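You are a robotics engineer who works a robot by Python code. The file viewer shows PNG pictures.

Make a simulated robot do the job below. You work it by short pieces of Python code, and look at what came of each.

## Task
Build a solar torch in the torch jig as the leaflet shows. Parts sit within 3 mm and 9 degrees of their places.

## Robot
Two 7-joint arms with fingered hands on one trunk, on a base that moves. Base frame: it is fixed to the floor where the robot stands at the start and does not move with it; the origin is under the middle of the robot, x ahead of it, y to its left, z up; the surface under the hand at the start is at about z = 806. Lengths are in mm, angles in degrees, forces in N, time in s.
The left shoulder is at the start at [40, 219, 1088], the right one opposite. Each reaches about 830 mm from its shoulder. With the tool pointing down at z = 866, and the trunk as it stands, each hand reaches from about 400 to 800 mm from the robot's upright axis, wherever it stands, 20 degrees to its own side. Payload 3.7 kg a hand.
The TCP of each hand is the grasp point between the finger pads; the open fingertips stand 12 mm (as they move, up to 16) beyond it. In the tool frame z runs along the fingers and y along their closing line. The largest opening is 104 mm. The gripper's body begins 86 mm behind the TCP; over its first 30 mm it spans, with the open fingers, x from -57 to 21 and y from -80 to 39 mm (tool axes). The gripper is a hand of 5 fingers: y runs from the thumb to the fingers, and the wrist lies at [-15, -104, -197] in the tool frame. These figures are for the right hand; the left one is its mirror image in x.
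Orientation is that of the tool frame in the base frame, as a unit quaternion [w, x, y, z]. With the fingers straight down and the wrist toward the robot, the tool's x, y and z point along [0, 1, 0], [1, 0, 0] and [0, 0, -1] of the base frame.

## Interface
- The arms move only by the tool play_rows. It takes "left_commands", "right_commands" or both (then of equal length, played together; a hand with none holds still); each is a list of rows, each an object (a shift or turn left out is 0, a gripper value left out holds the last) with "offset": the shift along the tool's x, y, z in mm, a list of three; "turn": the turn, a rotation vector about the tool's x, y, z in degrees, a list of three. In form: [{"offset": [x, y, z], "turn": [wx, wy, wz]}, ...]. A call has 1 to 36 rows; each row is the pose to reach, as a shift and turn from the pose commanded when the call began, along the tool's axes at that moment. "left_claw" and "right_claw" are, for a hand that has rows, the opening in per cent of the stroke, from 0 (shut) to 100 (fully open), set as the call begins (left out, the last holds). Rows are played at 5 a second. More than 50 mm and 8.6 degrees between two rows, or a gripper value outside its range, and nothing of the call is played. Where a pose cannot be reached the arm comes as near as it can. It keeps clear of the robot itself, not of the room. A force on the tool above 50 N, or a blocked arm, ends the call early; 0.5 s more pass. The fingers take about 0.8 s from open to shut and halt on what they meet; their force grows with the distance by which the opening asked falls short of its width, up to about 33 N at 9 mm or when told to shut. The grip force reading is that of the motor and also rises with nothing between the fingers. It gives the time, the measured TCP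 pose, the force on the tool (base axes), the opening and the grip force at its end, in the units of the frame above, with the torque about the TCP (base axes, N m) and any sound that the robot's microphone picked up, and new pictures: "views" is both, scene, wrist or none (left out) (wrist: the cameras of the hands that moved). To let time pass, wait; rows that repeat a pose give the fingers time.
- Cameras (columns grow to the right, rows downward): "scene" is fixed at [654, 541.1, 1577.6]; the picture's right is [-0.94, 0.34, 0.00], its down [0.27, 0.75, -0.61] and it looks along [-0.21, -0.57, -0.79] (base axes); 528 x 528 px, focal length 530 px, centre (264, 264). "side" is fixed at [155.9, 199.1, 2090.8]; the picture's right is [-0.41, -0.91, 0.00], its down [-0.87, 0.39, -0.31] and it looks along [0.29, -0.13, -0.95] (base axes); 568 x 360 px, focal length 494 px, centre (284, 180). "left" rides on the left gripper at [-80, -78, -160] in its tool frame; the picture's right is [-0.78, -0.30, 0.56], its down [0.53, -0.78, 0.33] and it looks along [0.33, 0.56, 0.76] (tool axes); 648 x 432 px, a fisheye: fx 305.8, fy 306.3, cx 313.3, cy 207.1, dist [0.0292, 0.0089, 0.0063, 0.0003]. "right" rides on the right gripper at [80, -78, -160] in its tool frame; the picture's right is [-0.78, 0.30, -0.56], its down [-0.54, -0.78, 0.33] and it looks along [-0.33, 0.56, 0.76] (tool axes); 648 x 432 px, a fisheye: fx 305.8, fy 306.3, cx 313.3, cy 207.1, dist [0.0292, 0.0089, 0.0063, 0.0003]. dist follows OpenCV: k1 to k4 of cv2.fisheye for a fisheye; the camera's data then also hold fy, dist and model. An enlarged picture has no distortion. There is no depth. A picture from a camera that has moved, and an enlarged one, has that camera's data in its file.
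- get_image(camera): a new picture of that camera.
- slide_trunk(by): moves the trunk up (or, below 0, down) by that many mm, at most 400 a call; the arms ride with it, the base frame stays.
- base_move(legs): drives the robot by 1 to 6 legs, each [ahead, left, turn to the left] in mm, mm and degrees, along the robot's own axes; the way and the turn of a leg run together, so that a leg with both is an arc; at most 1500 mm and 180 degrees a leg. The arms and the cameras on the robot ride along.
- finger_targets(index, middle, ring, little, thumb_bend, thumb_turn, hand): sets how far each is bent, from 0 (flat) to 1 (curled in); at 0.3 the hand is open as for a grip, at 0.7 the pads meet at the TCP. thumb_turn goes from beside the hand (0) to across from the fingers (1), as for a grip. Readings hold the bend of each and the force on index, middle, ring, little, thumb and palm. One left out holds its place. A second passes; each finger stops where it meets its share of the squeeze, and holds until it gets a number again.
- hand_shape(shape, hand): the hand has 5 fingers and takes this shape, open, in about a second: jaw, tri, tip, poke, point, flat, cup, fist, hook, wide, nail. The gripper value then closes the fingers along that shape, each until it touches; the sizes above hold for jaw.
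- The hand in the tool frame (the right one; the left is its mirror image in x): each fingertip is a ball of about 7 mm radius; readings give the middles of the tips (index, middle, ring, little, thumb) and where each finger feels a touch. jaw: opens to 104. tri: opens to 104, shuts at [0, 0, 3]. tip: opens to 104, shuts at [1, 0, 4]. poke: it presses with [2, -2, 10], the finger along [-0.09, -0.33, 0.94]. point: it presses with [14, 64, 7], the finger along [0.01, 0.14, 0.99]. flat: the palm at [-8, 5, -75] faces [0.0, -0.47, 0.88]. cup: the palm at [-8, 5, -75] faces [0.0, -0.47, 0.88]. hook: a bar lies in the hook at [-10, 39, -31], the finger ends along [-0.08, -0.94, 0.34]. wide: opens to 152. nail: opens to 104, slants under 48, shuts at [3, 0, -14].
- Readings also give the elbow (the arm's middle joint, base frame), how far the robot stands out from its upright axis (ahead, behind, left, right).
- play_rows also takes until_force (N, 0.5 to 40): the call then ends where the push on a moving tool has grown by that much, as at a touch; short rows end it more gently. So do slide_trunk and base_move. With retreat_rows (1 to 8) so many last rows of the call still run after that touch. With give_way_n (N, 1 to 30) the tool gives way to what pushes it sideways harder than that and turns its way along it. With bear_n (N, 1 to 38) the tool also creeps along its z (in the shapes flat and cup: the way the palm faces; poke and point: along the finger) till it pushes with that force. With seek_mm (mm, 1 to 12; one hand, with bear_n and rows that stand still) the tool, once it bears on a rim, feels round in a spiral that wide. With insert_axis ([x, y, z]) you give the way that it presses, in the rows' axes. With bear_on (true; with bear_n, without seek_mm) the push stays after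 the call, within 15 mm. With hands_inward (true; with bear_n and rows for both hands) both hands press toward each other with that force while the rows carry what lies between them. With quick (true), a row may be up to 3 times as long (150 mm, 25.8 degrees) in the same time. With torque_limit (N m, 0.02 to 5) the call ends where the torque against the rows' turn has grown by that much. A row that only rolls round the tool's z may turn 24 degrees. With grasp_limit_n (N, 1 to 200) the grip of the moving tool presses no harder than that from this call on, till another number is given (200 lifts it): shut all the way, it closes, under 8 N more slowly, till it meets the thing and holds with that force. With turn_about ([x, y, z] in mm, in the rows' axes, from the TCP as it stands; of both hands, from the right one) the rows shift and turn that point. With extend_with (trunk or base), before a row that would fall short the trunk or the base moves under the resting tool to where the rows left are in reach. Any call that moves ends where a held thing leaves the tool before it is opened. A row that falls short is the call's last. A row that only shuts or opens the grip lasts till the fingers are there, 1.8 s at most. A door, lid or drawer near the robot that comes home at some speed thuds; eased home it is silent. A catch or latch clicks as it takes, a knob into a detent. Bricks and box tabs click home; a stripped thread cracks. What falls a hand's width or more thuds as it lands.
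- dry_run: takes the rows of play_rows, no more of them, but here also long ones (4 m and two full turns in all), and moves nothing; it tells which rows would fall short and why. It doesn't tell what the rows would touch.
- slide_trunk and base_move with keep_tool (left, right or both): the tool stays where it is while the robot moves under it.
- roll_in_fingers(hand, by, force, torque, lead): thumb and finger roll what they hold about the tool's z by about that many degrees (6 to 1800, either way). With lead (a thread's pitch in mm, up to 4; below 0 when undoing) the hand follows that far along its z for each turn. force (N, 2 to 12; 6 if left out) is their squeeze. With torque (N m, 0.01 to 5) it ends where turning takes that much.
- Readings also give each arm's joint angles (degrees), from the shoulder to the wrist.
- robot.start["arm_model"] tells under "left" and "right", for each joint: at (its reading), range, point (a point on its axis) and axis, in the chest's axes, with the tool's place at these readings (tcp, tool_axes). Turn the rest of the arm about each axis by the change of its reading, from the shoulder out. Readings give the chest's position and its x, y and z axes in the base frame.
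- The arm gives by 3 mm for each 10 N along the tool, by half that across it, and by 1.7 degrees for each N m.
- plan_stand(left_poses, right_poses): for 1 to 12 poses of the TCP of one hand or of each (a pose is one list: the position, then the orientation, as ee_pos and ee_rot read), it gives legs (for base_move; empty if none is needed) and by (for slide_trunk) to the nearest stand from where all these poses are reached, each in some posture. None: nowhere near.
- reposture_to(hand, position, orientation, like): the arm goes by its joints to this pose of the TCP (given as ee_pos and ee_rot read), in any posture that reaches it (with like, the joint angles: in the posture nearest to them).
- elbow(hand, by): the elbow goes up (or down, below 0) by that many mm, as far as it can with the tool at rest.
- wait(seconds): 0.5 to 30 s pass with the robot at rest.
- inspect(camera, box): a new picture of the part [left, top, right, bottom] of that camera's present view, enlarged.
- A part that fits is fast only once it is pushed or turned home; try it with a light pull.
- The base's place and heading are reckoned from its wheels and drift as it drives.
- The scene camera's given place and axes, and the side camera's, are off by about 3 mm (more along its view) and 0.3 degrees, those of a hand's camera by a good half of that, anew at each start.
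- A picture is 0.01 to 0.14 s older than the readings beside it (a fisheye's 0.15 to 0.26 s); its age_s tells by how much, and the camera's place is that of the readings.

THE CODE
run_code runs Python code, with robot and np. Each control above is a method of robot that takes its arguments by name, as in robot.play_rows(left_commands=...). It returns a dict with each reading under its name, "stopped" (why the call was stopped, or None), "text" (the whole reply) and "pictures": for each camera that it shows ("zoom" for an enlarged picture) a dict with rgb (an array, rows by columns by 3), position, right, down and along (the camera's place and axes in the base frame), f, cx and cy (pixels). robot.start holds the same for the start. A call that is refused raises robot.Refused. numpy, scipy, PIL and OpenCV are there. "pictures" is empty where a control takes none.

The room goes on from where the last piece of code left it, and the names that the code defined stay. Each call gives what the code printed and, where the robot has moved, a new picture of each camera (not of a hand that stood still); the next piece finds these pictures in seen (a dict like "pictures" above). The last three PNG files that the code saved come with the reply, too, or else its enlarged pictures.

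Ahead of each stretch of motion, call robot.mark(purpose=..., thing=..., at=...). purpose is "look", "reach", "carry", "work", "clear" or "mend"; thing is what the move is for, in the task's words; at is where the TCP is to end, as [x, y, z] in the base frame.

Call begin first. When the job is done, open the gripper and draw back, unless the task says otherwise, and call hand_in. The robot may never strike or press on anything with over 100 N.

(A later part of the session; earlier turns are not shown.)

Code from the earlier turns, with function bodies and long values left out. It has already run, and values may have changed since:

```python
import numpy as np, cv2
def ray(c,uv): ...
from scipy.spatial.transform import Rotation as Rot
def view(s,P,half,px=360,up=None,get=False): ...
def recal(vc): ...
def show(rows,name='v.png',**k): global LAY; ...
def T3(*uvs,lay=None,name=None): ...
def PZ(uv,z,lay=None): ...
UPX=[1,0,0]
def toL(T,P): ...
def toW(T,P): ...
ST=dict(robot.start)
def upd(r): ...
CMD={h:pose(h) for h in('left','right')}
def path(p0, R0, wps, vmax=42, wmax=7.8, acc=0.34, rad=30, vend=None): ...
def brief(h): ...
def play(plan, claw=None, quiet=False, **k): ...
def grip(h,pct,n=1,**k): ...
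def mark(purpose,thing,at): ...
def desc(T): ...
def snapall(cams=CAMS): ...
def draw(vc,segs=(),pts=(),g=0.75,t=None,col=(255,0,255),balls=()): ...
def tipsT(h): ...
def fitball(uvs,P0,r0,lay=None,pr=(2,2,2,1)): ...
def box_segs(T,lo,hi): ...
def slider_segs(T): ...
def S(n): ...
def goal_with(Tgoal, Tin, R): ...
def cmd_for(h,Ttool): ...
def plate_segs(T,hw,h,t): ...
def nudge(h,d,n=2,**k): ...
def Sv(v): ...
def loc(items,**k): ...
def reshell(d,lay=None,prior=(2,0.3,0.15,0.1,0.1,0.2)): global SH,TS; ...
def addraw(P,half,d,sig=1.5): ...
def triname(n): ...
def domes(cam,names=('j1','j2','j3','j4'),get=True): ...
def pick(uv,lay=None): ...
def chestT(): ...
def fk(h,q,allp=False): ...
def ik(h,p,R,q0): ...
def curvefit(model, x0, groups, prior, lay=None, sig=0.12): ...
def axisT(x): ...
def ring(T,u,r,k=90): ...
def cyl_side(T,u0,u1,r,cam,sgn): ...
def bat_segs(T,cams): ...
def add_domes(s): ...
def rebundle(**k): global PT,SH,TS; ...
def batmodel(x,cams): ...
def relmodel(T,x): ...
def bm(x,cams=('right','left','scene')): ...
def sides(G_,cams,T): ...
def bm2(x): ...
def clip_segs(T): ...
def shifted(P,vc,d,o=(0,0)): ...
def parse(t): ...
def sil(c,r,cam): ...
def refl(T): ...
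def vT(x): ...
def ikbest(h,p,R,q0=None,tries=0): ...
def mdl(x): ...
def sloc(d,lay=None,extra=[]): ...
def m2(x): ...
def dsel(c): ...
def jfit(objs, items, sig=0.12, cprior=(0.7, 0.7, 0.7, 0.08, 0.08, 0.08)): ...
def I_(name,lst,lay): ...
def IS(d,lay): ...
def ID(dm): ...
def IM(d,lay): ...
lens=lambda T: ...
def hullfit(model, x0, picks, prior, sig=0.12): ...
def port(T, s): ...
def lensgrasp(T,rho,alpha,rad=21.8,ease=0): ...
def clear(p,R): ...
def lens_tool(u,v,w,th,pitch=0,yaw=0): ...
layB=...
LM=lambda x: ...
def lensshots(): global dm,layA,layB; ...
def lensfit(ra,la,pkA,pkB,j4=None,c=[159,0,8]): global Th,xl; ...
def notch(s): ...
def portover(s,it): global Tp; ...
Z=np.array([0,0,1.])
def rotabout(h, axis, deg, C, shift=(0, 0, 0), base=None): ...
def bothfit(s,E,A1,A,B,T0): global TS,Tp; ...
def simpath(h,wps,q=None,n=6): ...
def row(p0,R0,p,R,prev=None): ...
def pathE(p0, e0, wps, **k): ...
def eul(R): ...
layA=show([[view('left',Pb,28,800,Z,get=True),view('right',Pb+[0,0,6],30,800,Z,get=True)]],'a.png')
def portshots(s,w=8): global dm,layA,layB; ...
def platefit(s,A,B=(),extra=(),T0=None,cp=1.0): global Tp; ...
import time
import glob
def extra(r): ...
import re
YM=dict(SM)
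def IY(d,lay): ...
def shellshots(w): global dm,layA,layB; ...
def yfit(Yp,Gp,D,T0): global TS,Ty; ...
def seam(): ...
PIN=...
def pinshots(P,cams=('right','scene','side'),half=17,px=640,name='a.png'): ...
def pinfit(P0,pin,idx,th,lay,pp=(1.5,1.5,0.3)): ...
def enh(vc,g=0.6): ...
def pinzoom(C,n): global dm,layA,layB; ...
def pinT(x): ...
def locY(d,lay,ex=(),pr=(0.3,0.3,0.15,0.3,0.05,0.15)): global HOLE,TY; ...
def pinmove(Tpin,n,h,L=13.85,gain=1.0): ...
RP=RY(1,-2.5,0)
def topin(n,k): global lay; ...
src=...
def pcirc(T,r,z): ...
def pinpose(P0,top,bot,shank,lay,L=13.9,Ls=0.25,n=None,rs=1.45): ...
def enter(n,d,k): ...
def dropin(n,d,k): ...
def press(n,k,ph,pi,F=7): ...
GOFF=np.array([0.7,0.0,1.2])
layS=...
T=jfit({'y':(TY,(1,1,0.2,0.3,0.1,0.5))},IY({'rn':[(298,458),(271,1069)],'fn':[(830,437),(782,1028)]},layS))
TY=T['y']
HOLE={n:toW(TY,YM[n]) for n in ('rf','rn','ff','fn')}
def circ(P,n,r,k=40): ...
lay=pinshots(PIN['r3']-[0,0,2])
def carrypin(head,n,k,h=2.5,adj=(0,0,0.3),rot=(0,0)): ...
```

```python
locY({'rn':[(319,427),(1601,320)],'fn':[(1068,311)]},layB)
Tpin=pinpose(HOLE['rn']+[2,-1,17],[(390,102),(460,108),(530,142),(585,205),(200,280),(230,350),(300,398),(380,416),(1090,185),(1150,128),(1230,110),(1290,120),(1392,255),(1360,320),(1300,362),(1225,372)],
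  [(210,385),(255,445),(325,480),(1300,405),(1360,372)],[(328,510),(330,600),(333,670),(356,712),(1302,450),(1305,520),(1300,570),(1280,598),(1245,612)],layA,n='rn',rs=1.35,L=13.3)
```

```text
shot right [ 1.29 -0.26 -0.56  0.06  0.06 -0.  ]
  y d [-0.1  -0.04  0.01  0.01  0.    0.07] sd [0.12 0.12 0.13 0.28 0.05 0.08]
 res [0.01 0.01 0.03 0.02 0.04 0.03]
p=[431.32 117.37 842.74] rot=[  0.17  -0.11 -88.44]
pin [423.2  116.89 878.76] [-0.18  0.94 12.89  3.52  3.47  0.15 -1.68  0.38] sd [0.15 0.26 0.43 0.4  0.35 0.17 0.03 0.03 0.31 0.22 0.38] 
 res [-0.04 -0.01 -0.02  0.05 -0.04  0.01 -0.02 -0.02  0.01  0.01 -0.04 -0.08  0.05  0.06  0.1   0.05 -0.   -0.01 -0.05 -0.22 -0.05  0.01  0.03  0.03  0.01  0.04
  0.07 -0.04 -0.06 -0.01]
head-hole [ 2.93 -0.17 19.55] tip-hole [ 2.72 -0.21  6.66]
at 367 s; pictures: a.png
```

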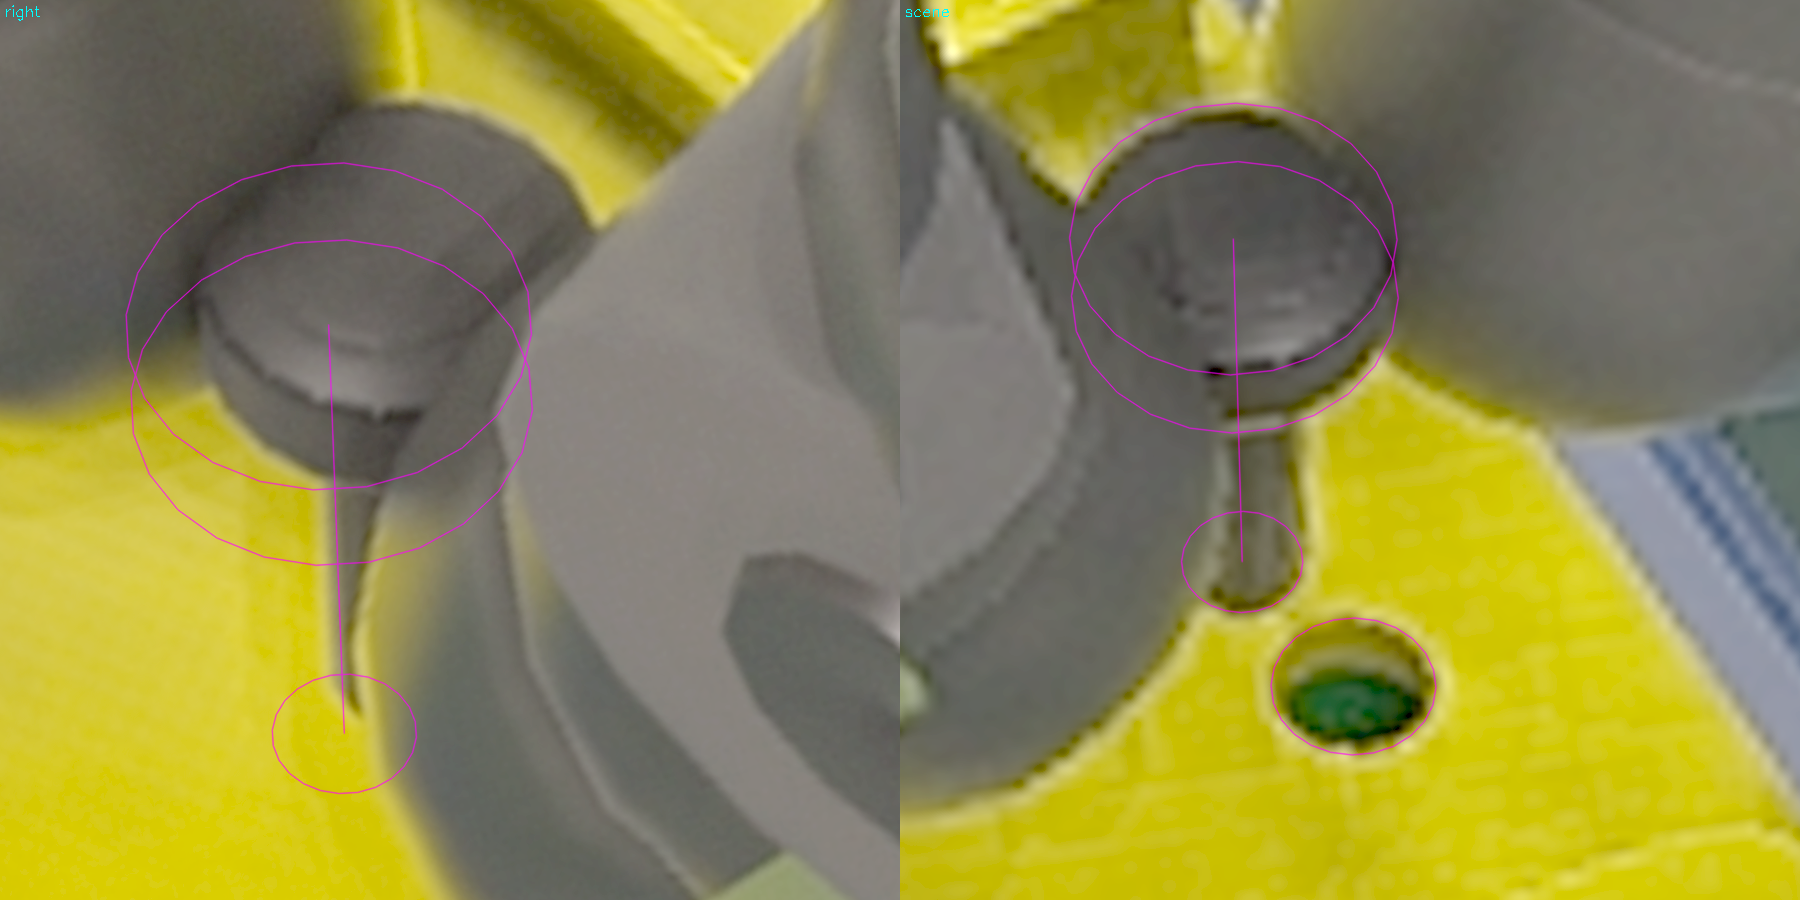

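```python
for a,b,l in (((398,259),(1234,240),layA),((312,226),(1574,212),layB)):
    P,r_=T3(a,b,lay=l); print(P-HOLE['rn'],r_)
    for u in (a,b):
        vc,uv=pick(u,l); vc=recal(vc); print('  ',vc['position'],ray(vc,uv), PZ(u,HOLE['rn'][2]+17,l)-HOLE['rn'])
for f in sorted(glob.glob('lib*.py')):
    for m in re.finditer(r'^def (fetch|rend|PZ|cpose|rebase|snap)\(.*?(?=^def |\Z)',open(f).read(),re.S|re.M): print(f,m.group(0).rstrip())
```

```text
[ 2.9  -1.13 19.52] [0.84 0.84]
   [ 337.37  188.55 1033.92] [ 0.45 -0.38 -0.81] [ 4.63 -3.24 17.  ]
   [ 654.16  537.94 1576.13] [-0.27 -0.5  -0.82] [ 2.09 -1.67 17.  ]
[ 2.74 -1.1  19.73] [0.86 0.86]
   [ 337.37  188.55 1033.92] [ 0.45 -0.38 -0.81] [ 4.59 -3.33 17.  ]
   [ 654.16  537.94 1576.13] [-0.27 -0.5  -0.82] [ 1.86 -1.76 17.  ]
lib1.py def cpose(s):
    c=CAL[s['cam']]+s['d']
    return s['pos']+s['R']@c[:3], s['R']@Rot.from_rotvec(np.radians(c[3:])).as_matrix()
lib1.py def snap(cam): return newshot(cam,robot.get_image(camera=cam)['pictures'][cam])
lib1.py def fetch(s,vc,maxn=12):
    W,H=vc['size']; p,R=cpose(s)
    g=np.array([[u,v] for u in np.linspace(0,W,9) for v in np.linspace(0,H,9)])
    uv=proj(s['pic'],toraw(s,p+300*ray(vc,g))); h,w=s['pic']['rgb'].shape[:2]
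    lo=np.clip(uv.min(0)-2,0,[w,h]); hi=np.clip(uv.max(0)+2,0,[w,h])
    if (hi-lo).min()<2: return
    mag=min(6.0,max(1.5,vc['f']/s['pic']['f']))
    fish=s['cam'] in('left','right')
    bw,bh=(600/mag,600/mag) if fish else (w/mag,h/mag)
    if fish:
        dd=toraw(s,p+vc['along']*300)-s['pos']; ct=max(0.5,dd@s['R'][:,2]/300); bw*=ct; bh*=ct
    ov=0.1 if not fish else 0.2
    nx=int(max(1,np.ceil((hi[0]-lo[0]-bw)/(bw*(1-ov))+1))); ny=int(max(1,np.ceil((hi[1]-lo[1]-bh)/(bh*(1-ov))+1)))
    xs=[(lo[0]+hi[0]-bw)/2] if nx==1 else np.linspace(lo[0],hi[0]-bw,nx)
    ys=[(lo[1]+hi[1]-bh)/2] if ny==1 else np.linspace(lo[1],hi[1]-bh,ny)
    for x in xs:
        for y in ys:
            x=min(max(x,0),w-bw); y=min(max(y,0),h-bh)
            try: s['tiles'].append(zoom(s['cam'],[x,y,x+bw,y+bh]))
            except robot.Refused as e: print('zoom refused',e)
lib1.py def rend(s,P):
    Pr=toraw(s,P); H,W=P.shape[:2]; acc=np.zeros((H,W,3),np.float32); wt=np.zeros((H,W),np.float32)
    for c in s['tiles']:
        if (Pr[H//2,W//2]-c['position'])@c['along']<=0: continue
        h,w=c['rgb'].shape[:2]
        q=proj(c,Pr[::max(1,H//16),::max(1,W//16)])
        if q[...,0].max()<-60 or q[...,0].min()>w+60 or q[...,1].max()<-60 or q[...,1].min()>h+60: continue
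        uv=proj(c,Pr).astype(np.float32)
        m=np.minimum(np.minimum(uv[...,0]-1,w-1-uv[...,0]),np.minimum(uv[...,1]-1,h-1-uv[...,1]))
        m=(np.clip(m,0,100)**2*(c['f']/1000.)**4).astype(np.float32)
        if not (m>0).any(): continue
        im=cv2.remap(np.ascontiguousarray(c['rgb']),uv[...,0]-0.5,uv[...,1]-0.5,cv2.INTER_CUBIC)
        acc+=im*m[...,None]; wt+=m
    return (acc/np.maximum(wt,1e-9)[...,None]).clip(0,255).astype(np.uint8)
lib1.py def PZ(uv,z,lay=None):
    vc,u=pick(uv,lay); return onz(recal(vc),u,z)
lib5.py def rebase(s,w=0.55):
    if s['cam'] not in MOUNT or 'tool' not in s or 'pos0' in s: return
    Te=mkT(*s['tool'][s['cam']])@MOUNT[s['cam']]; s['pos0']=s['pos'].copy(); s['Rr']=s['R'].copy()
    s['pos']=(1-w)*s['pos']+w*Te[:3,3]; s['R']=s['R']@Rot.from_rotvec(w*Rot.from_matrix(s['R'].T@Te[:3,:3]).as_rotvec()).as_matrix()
at 367 s; pictures: none, as the robot has not moved
```

```python
r=upd(robot.wait(seconds=0.5)); print(brief('right'),r['time_s'])
snapall(); pinzoom(HOLE['rn']+[0,0,2.5+13.85],'rn')
```

```text
right p=[422.2 116.2 879.2] ypr=[ 0.51 -3.98  1.68] F=[-0.2  1.  -0.6] gap=3.1 grip=2.0 ff=[2.1, 0.0, 0.1, 0.1, 2.0, 0.0] 367.0
right domes [('j1', [0.31, -0.02]), ('j3', [0.33, 0.13]), ('j4', [0.59, 0.16])]
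at 367 s; pictures: scene, side, a.png, b.png
```

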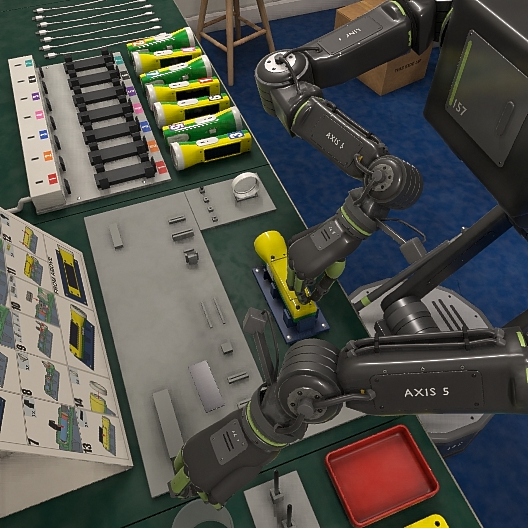

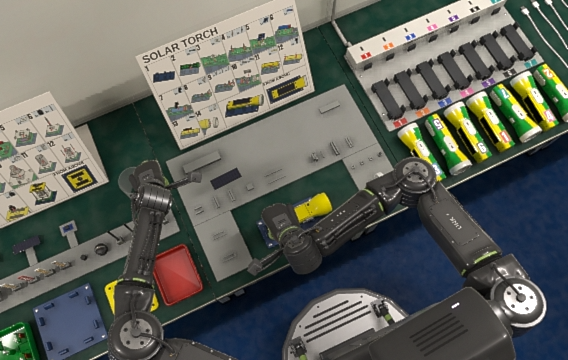

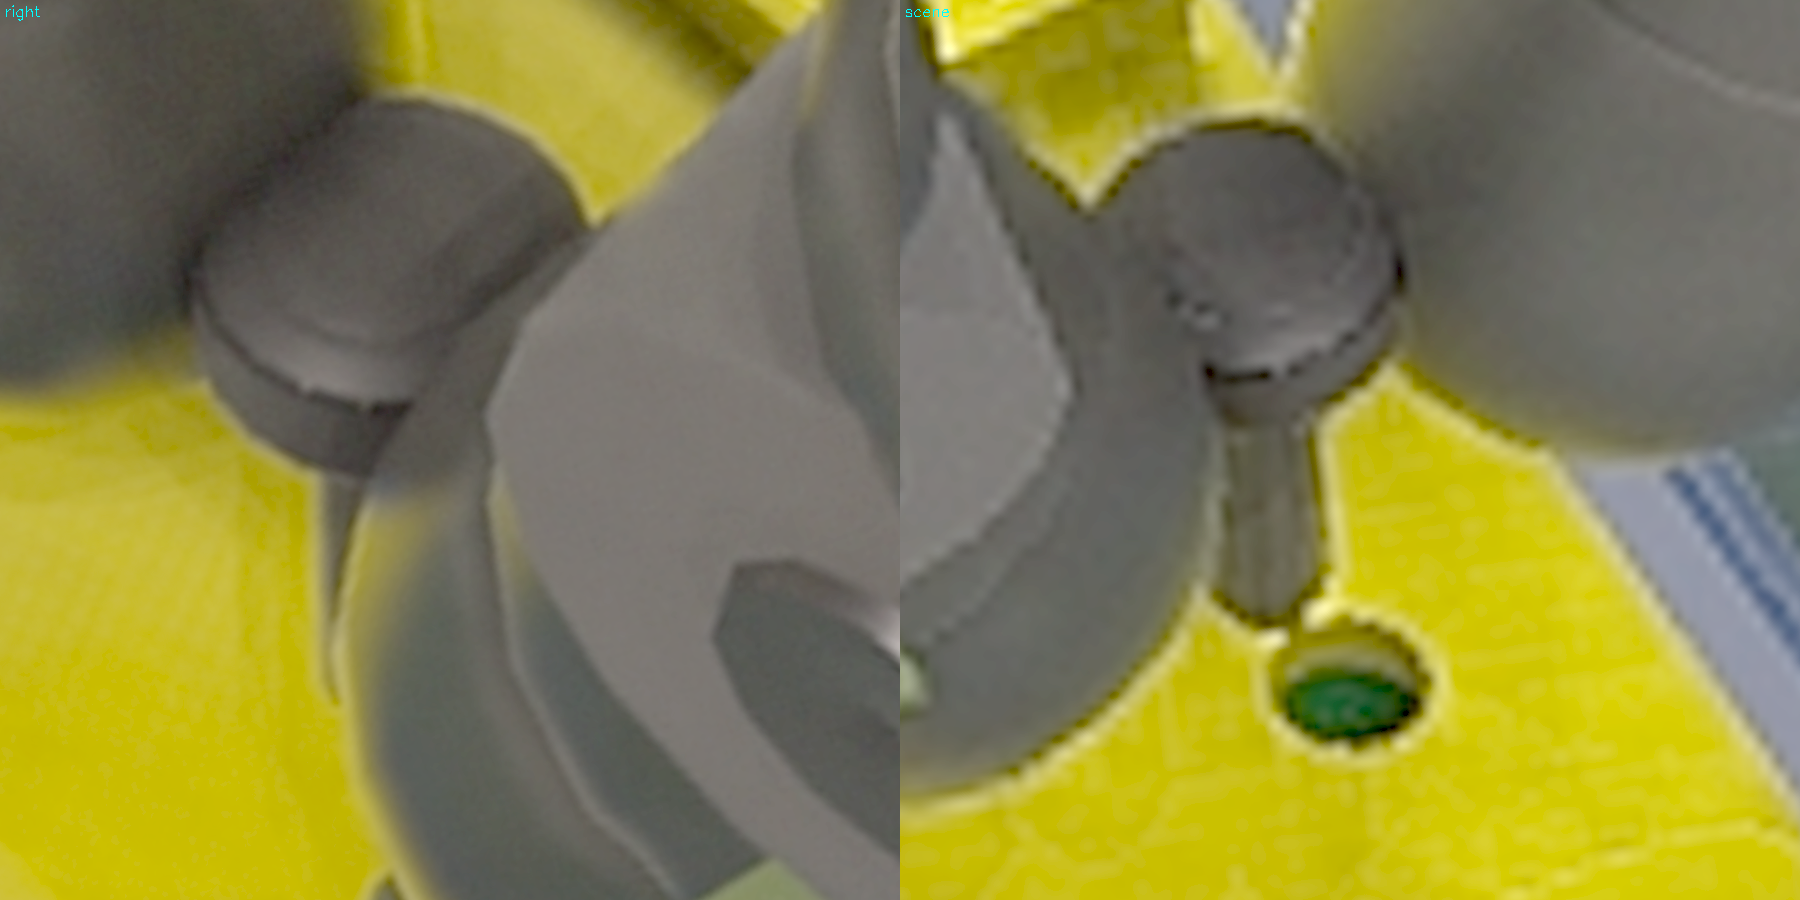

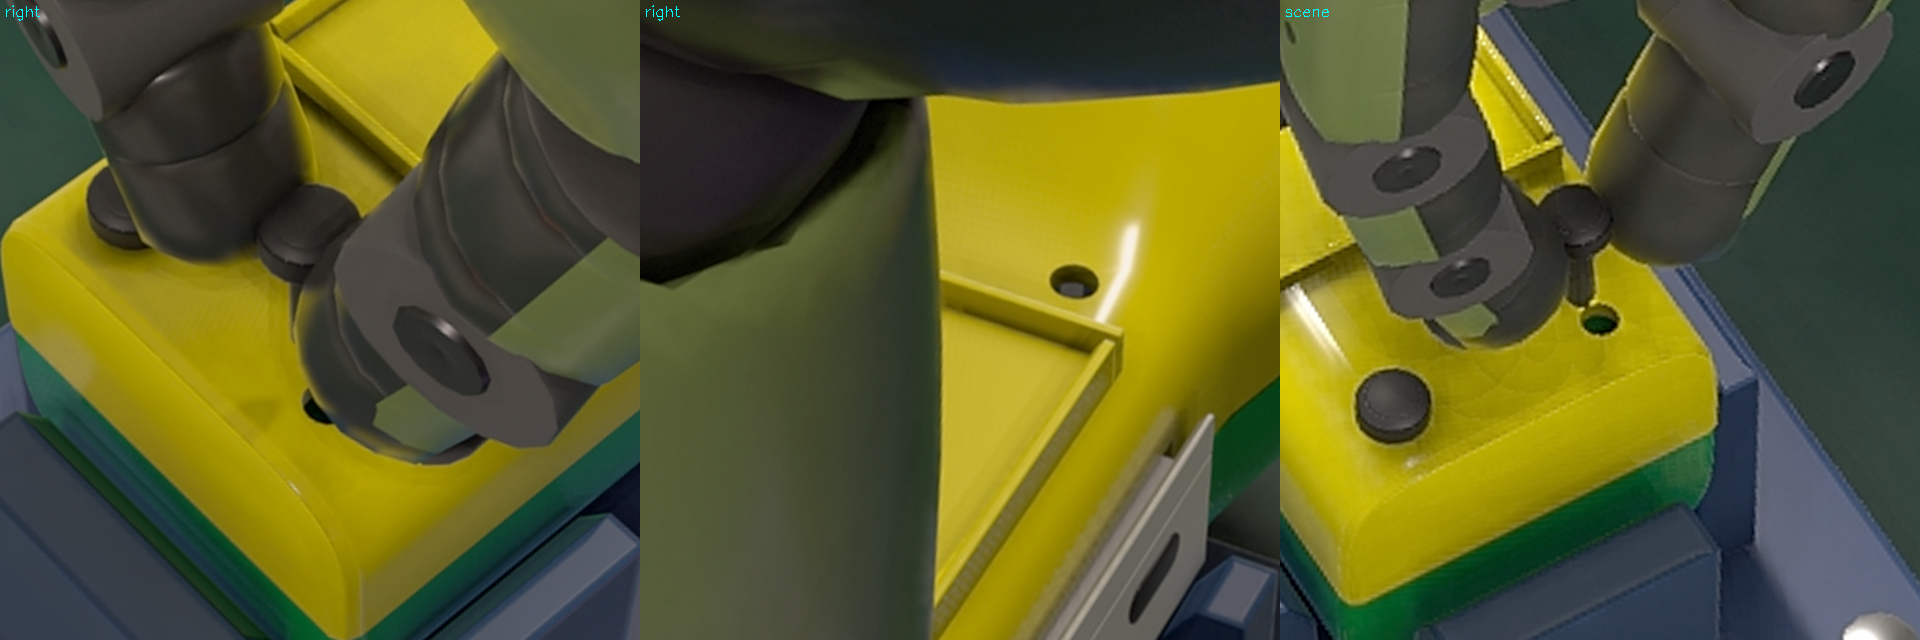

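```python
locY({'rn':[(1600,320)],'fn':[(1074,282)]},layB)
Tpin=pinpose(HOLE['rn']+[2,-1,17],[(390,97),(460,105),(530,142),(580,205),(193,270),(222,340),(292,388),(372,405),(1100,190),(1160,136),(1240,118),(1300,130),(1402,265),(1370,325),(1310,365),(1235,377)],
  [(203,375),(248,435),(318,470),(1320,408),(1375,375)],[(319,500),(320,590),(321,660),(333,700),(1322,450),(1327,520),(1322,585),(1298,615),(1262,628)],layA,n='rn',rs=1.35,L=13.3)
```

```text
shot right [-0.26 -0.03  0.49  0.01 -0.03  0.03]
  y d [ 0.   -0.   -0.01  0.01  0.   -0.01] sd [0.13 0.13 0.14 0.29 0.05 0.1 ]
 res [0.01 0.01 0.02 0.01 0.01]
p=[431.32 117.37 842.74] rot=[  0.18  -0.12 -88.45]
pin [422.8  116.77 877.97] [ 0.99  1.8  12.99  3.5   3.47  0.12 -0.18  0.08] sd [0.13 0.23 0.39 0.41 0.38 0.17 0.03 0.03 0.3  0.16 0.27] 
 res [-0.05 -0.02 -0.03  0.03 -0.02  0.05  0.01 -0.01  0.06  0.03 -0.04 -0.13  0.07  0.06  0.05  0.02 -0.02 -0.04 -0.08 -0.22 -0.05  0.    0.03  0.05 -0.05  0.09
  0.1  -0.06 -0.05  0.04]
head-hole [ 2.53 -0.29 18.77] tip-hole [ 2.12 -0.06  5.8 ]
at 367 s; pictures: a.png
```

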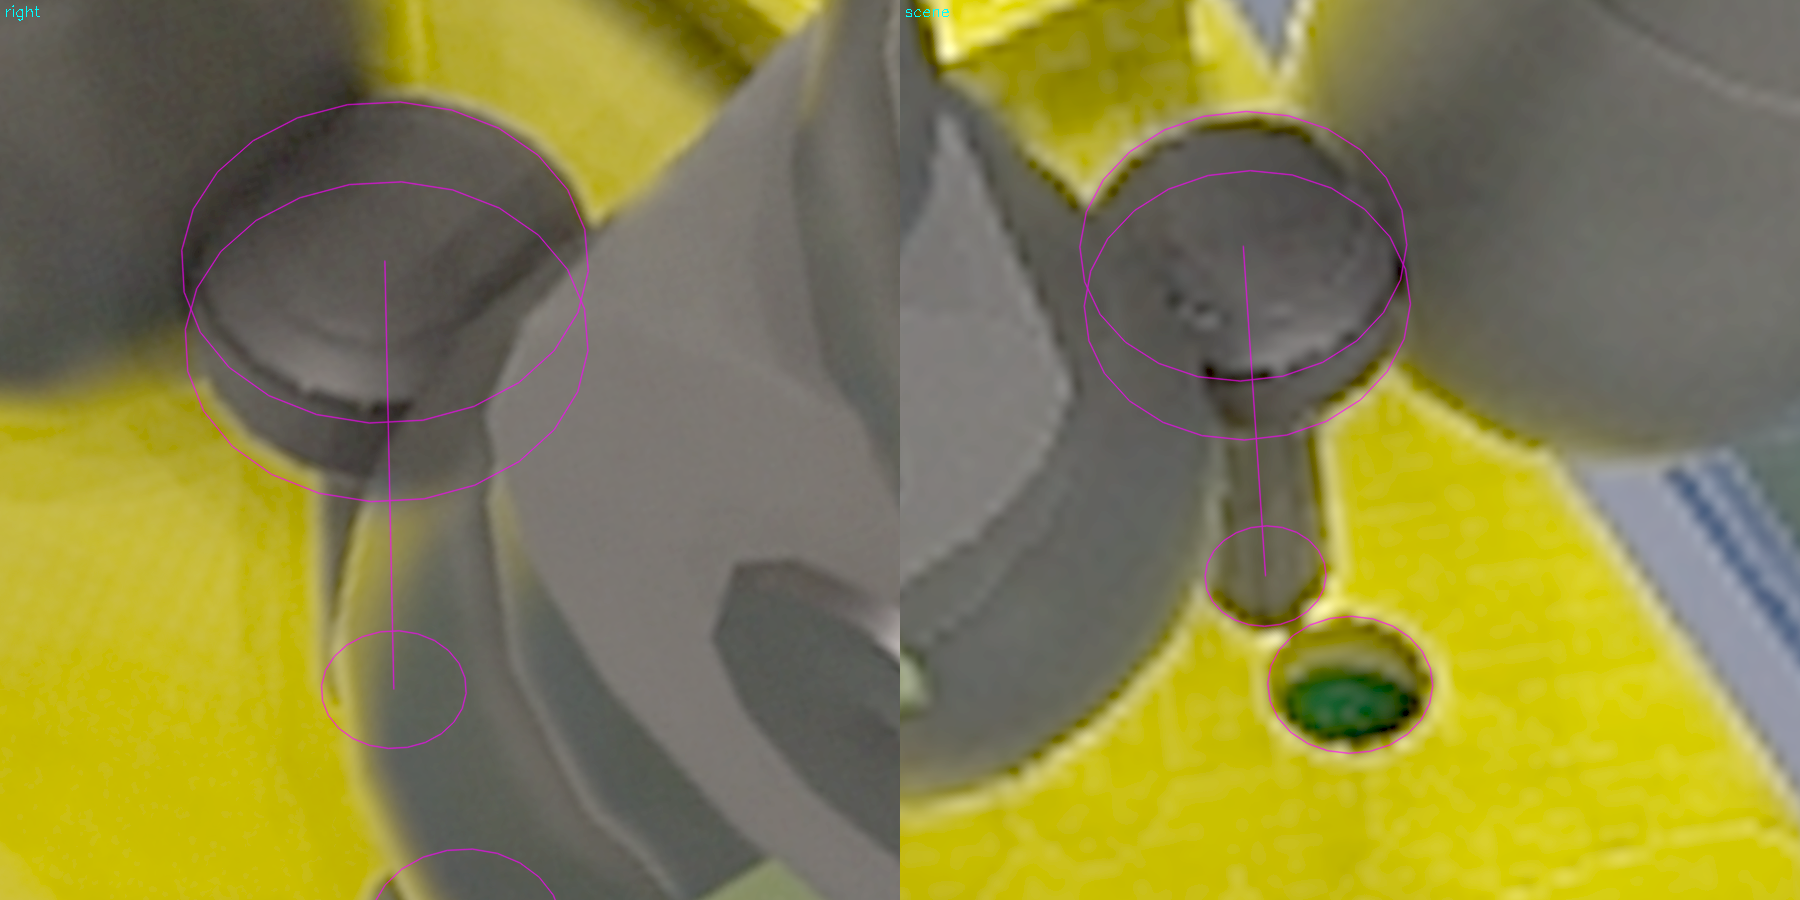

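```python
def enter(n,d,k):
    p0,R0=CMD['right']; d=np.array(d,float); mark('work','push pin %d'%k,p0+d-[0,0,3])
    N=max(3,int(np.ceil(-d[2]/1.2)))
    r=play({'right':[(p0+d*[1,1,(min(i,N-1)+1)/N],R0) for i in range(N+1)]},until_force=1.8)
    snapall()
    return show([[enh(view('right',HOLE[n]+[0,0,7],11,900,Z,get=True)),enh(view('scene',HOLE[n]+[0,0,7],11,900,Z,get=True))]],'a.png')
lay=enter('rn',[-2.2,0.1,-5.9],3)
```

```text
right p=[418.  117.  872.8] ypr=[ 0.51 -3.98  1.68] F=[ 1.4 -0.7 -1.1] gap=3.2 grip=2.3 ff=[2.0, 0.0, 0.1, 0.0, 1.9, 0.0] err [-1.27 -0.96  0.08]
  t 368.4 stopped: None | right_touch: [[0.0, 3.5, 4.3], -, -, -, [-0.7, -3.1, 4.0]] | right joints allow a turn about the tool's z of: [80.0, -200.0]
at 369 s; pictures: scene, right, side, a.png
```

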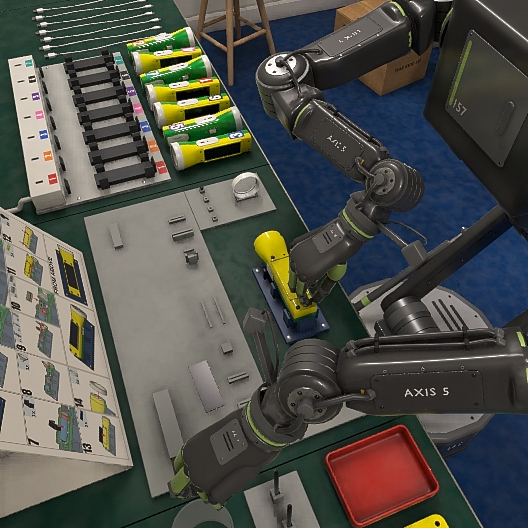

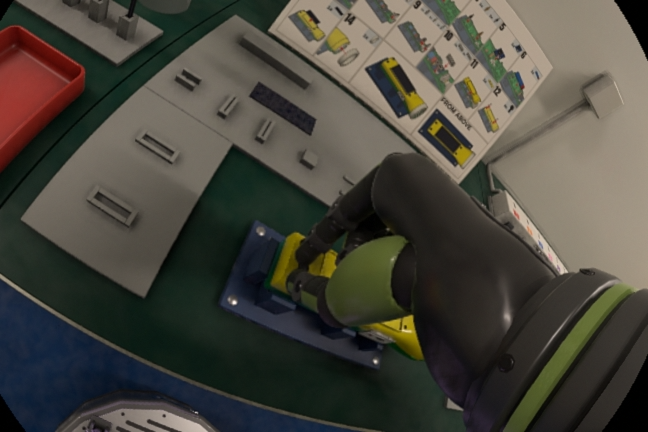

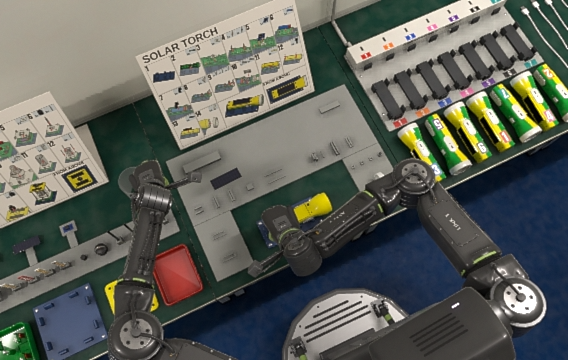

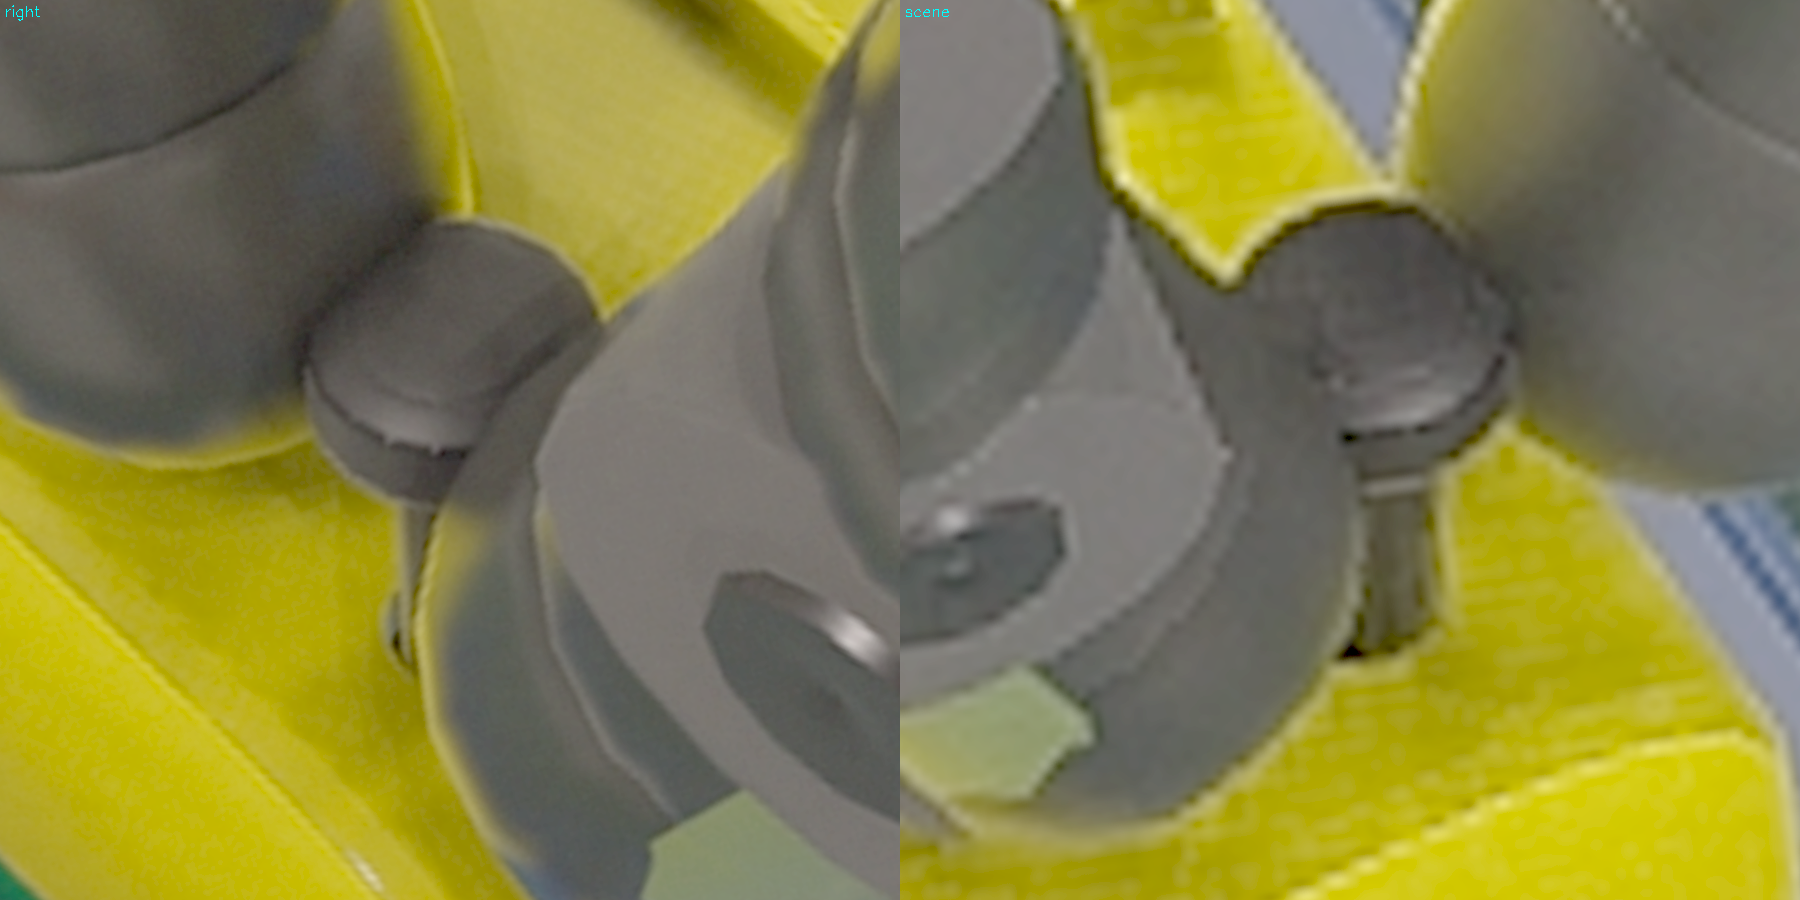

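```python
lay=dropin('rn',[0.5,-0.15,-2.6],3)
```

```text
right p=[419.7 118.7 870.1] ypr=[ 0.51 -3.98  1.68] F=[ 0.2 -0.3 -0.9] gap=3.4 grip=2.0 ff=[2.0, 0.0, 0.0, 0.0, 2.1, 0.0] err [-0.07  0.89 -0.02]
  t 370.4 stopped: None | right_touch: [[1.5, 3.9, 4.3], -, -, -, [0.6, -3.2, 3.4]] | right joints allow a turn about the tool's z of: [80.0, -190.0]
right p=[420.1 117.8 876.4] ypr=[ 0.51 -3.98  1.68] F=[ 0.3  0.1 -0.5] gap=11.4 grip=0.1 ff=[0.0, 0.0, 0.0, 0.1, 0.0, 0.0] err [ 0.33 -0.01  0.78]
  t 372.2 stopped: None | right joints allow a turn about the tool's z of: [80.0, -200.0]
at 372 s; pictures: scene, right, side, a.png
```

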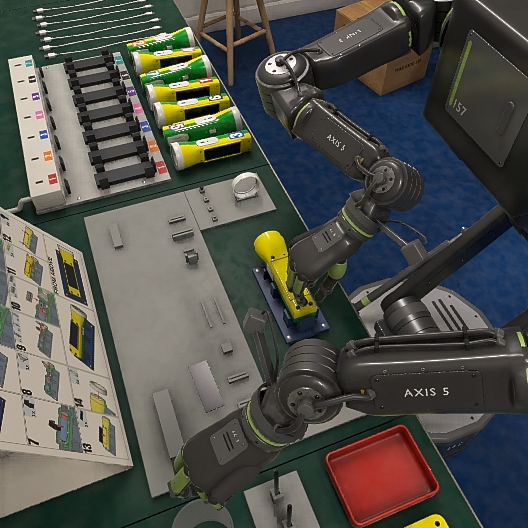

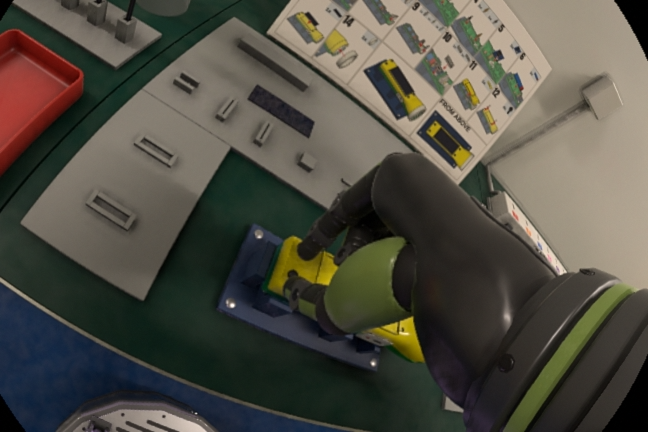

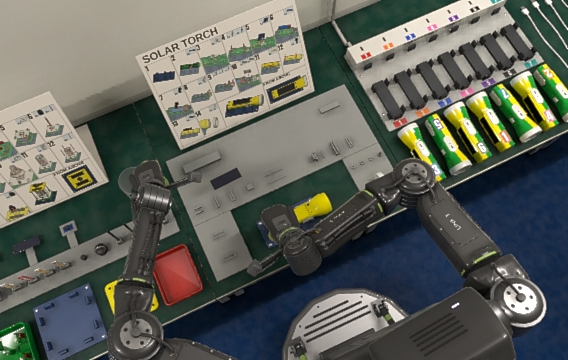

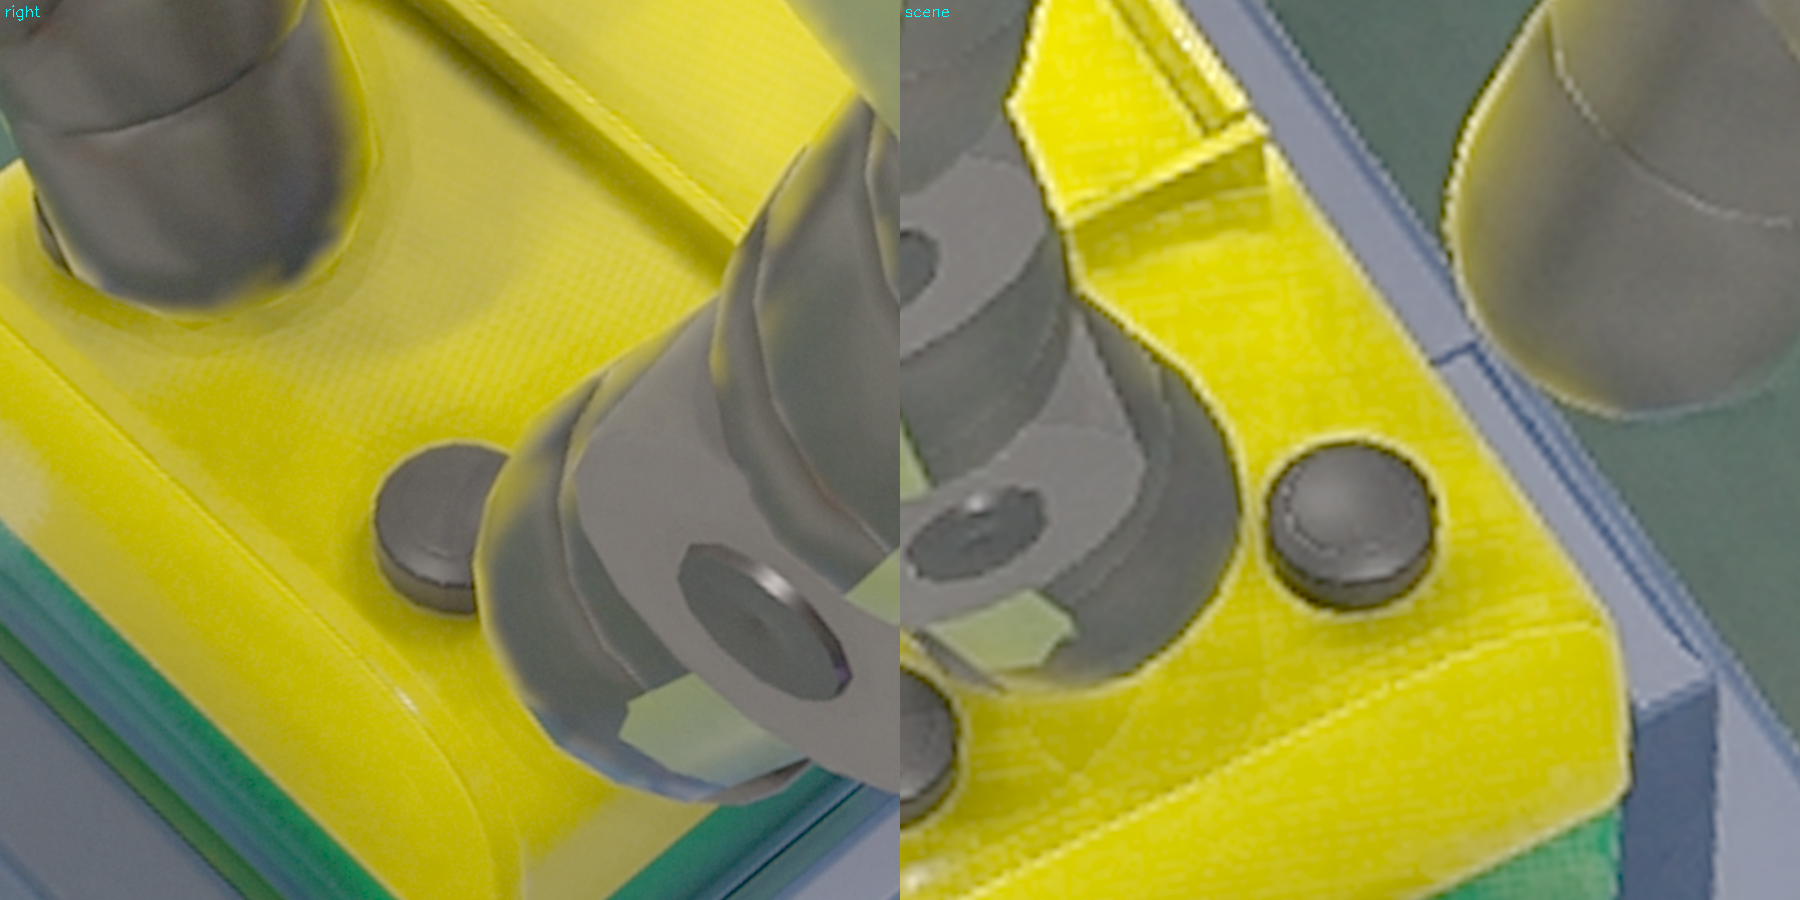

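```python
r=press('rn',3,[(458,514),(1352,510)],[(208,152),(1077,520)])
```

```text
[-0.2  -0.23  2.31] [13.38  1.43 14.1 ]
[-13.58  -1.67  -4.38]
right p=[407.3 117.1 872.2] ypr=[ 0.34 -4.38  1.77] F=[-0.1 -0.2  1.1] gap=12.9 grip=0.0 ff=[0.7, 0.1, 0.1, 0.1, 0.0, 0.0] err [1.11 0.96 9.37]
  t 374.5 stopped: stopped in row 8 (right hand): the force on the tool changed by as much as was asked; the commanded pose now lies on the row's line, as far along as the tool got | right_touch: [[0.2, 15.3, 12.3], -, -, -, -] | right joints allow a turn about the tool's z of: [80.0, -210.0] | heard: snap | stopped in row 8 (right hand): the force on the tool changed by as much as was asked; the commanded pose now lies on the row's line, as far along as the tool got
at 374 s; pictures: scene, right, side
```

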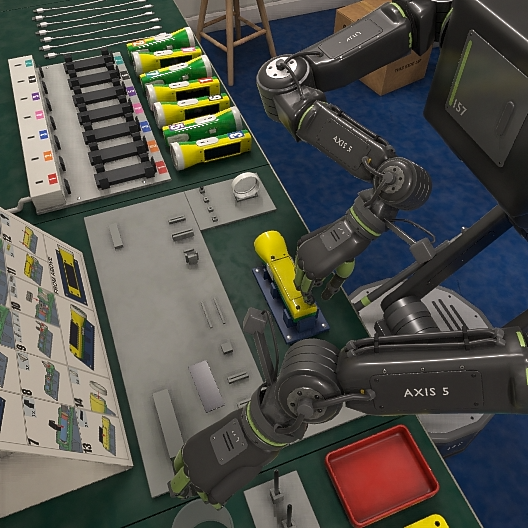

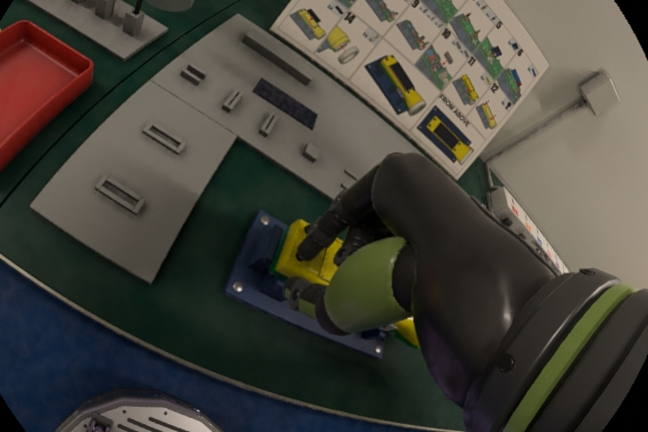

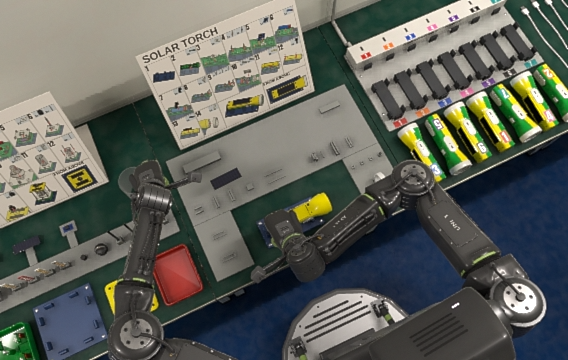

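```python
def topin(n,k):
    global lay
    pc,Rc=CMD['right']; pg=PIN[n]+GOFF
    mark('reach','push pin %d'%k,pg)
    pr=path(pc,Rc,[(pc+[0,0,28],Rc,14),(pg+[-8,25,72],RP),(pg+[0,0,16],RP,24),(pg,RP,6)],rad=[14,30,8]); pr+=[pr[-1]]
    r=play({'right':pr},{'right':12})
    lay=pinshots(PIN[n]-[0,0,2]); print(len(pr))
GOFF=np.array([1.2,1.0,1.6])
topin('r4',4)
layS=show([[view('scene',toW(TY,[5,0,12]),28,640,UPX,get=True),view('scene',toW(TY,[135,0,12]),42,640,UPX,get=True)],
           [view('side',toW(TY,[5,0,12]),28,640,UPX,get=True),view('side',toW(TY,[135,0,12]),42,640,UPX,get=True)]],'b.png')
```

```text
right p=[ 508.9 -244.1  822. ] ypr=[ 1.13 -2.27 -0.02] F=[-0.5  0.2  0.6] gap=13.0 grip=0.0 ff=[0.0, 0.0, 0.0, 0.1, 0.4, 0.0] err [ 2.4  -2.2  -0.45]
  t 378.2 stopped: None | right_touch: [-, -, -, -, [-0.5, -8.5, 7.5]] | right joints allow a turn about the tool's z of: [130.0, -200.0]
17
at 378 s; pictures: scene, right, side, a.png, b.png
```

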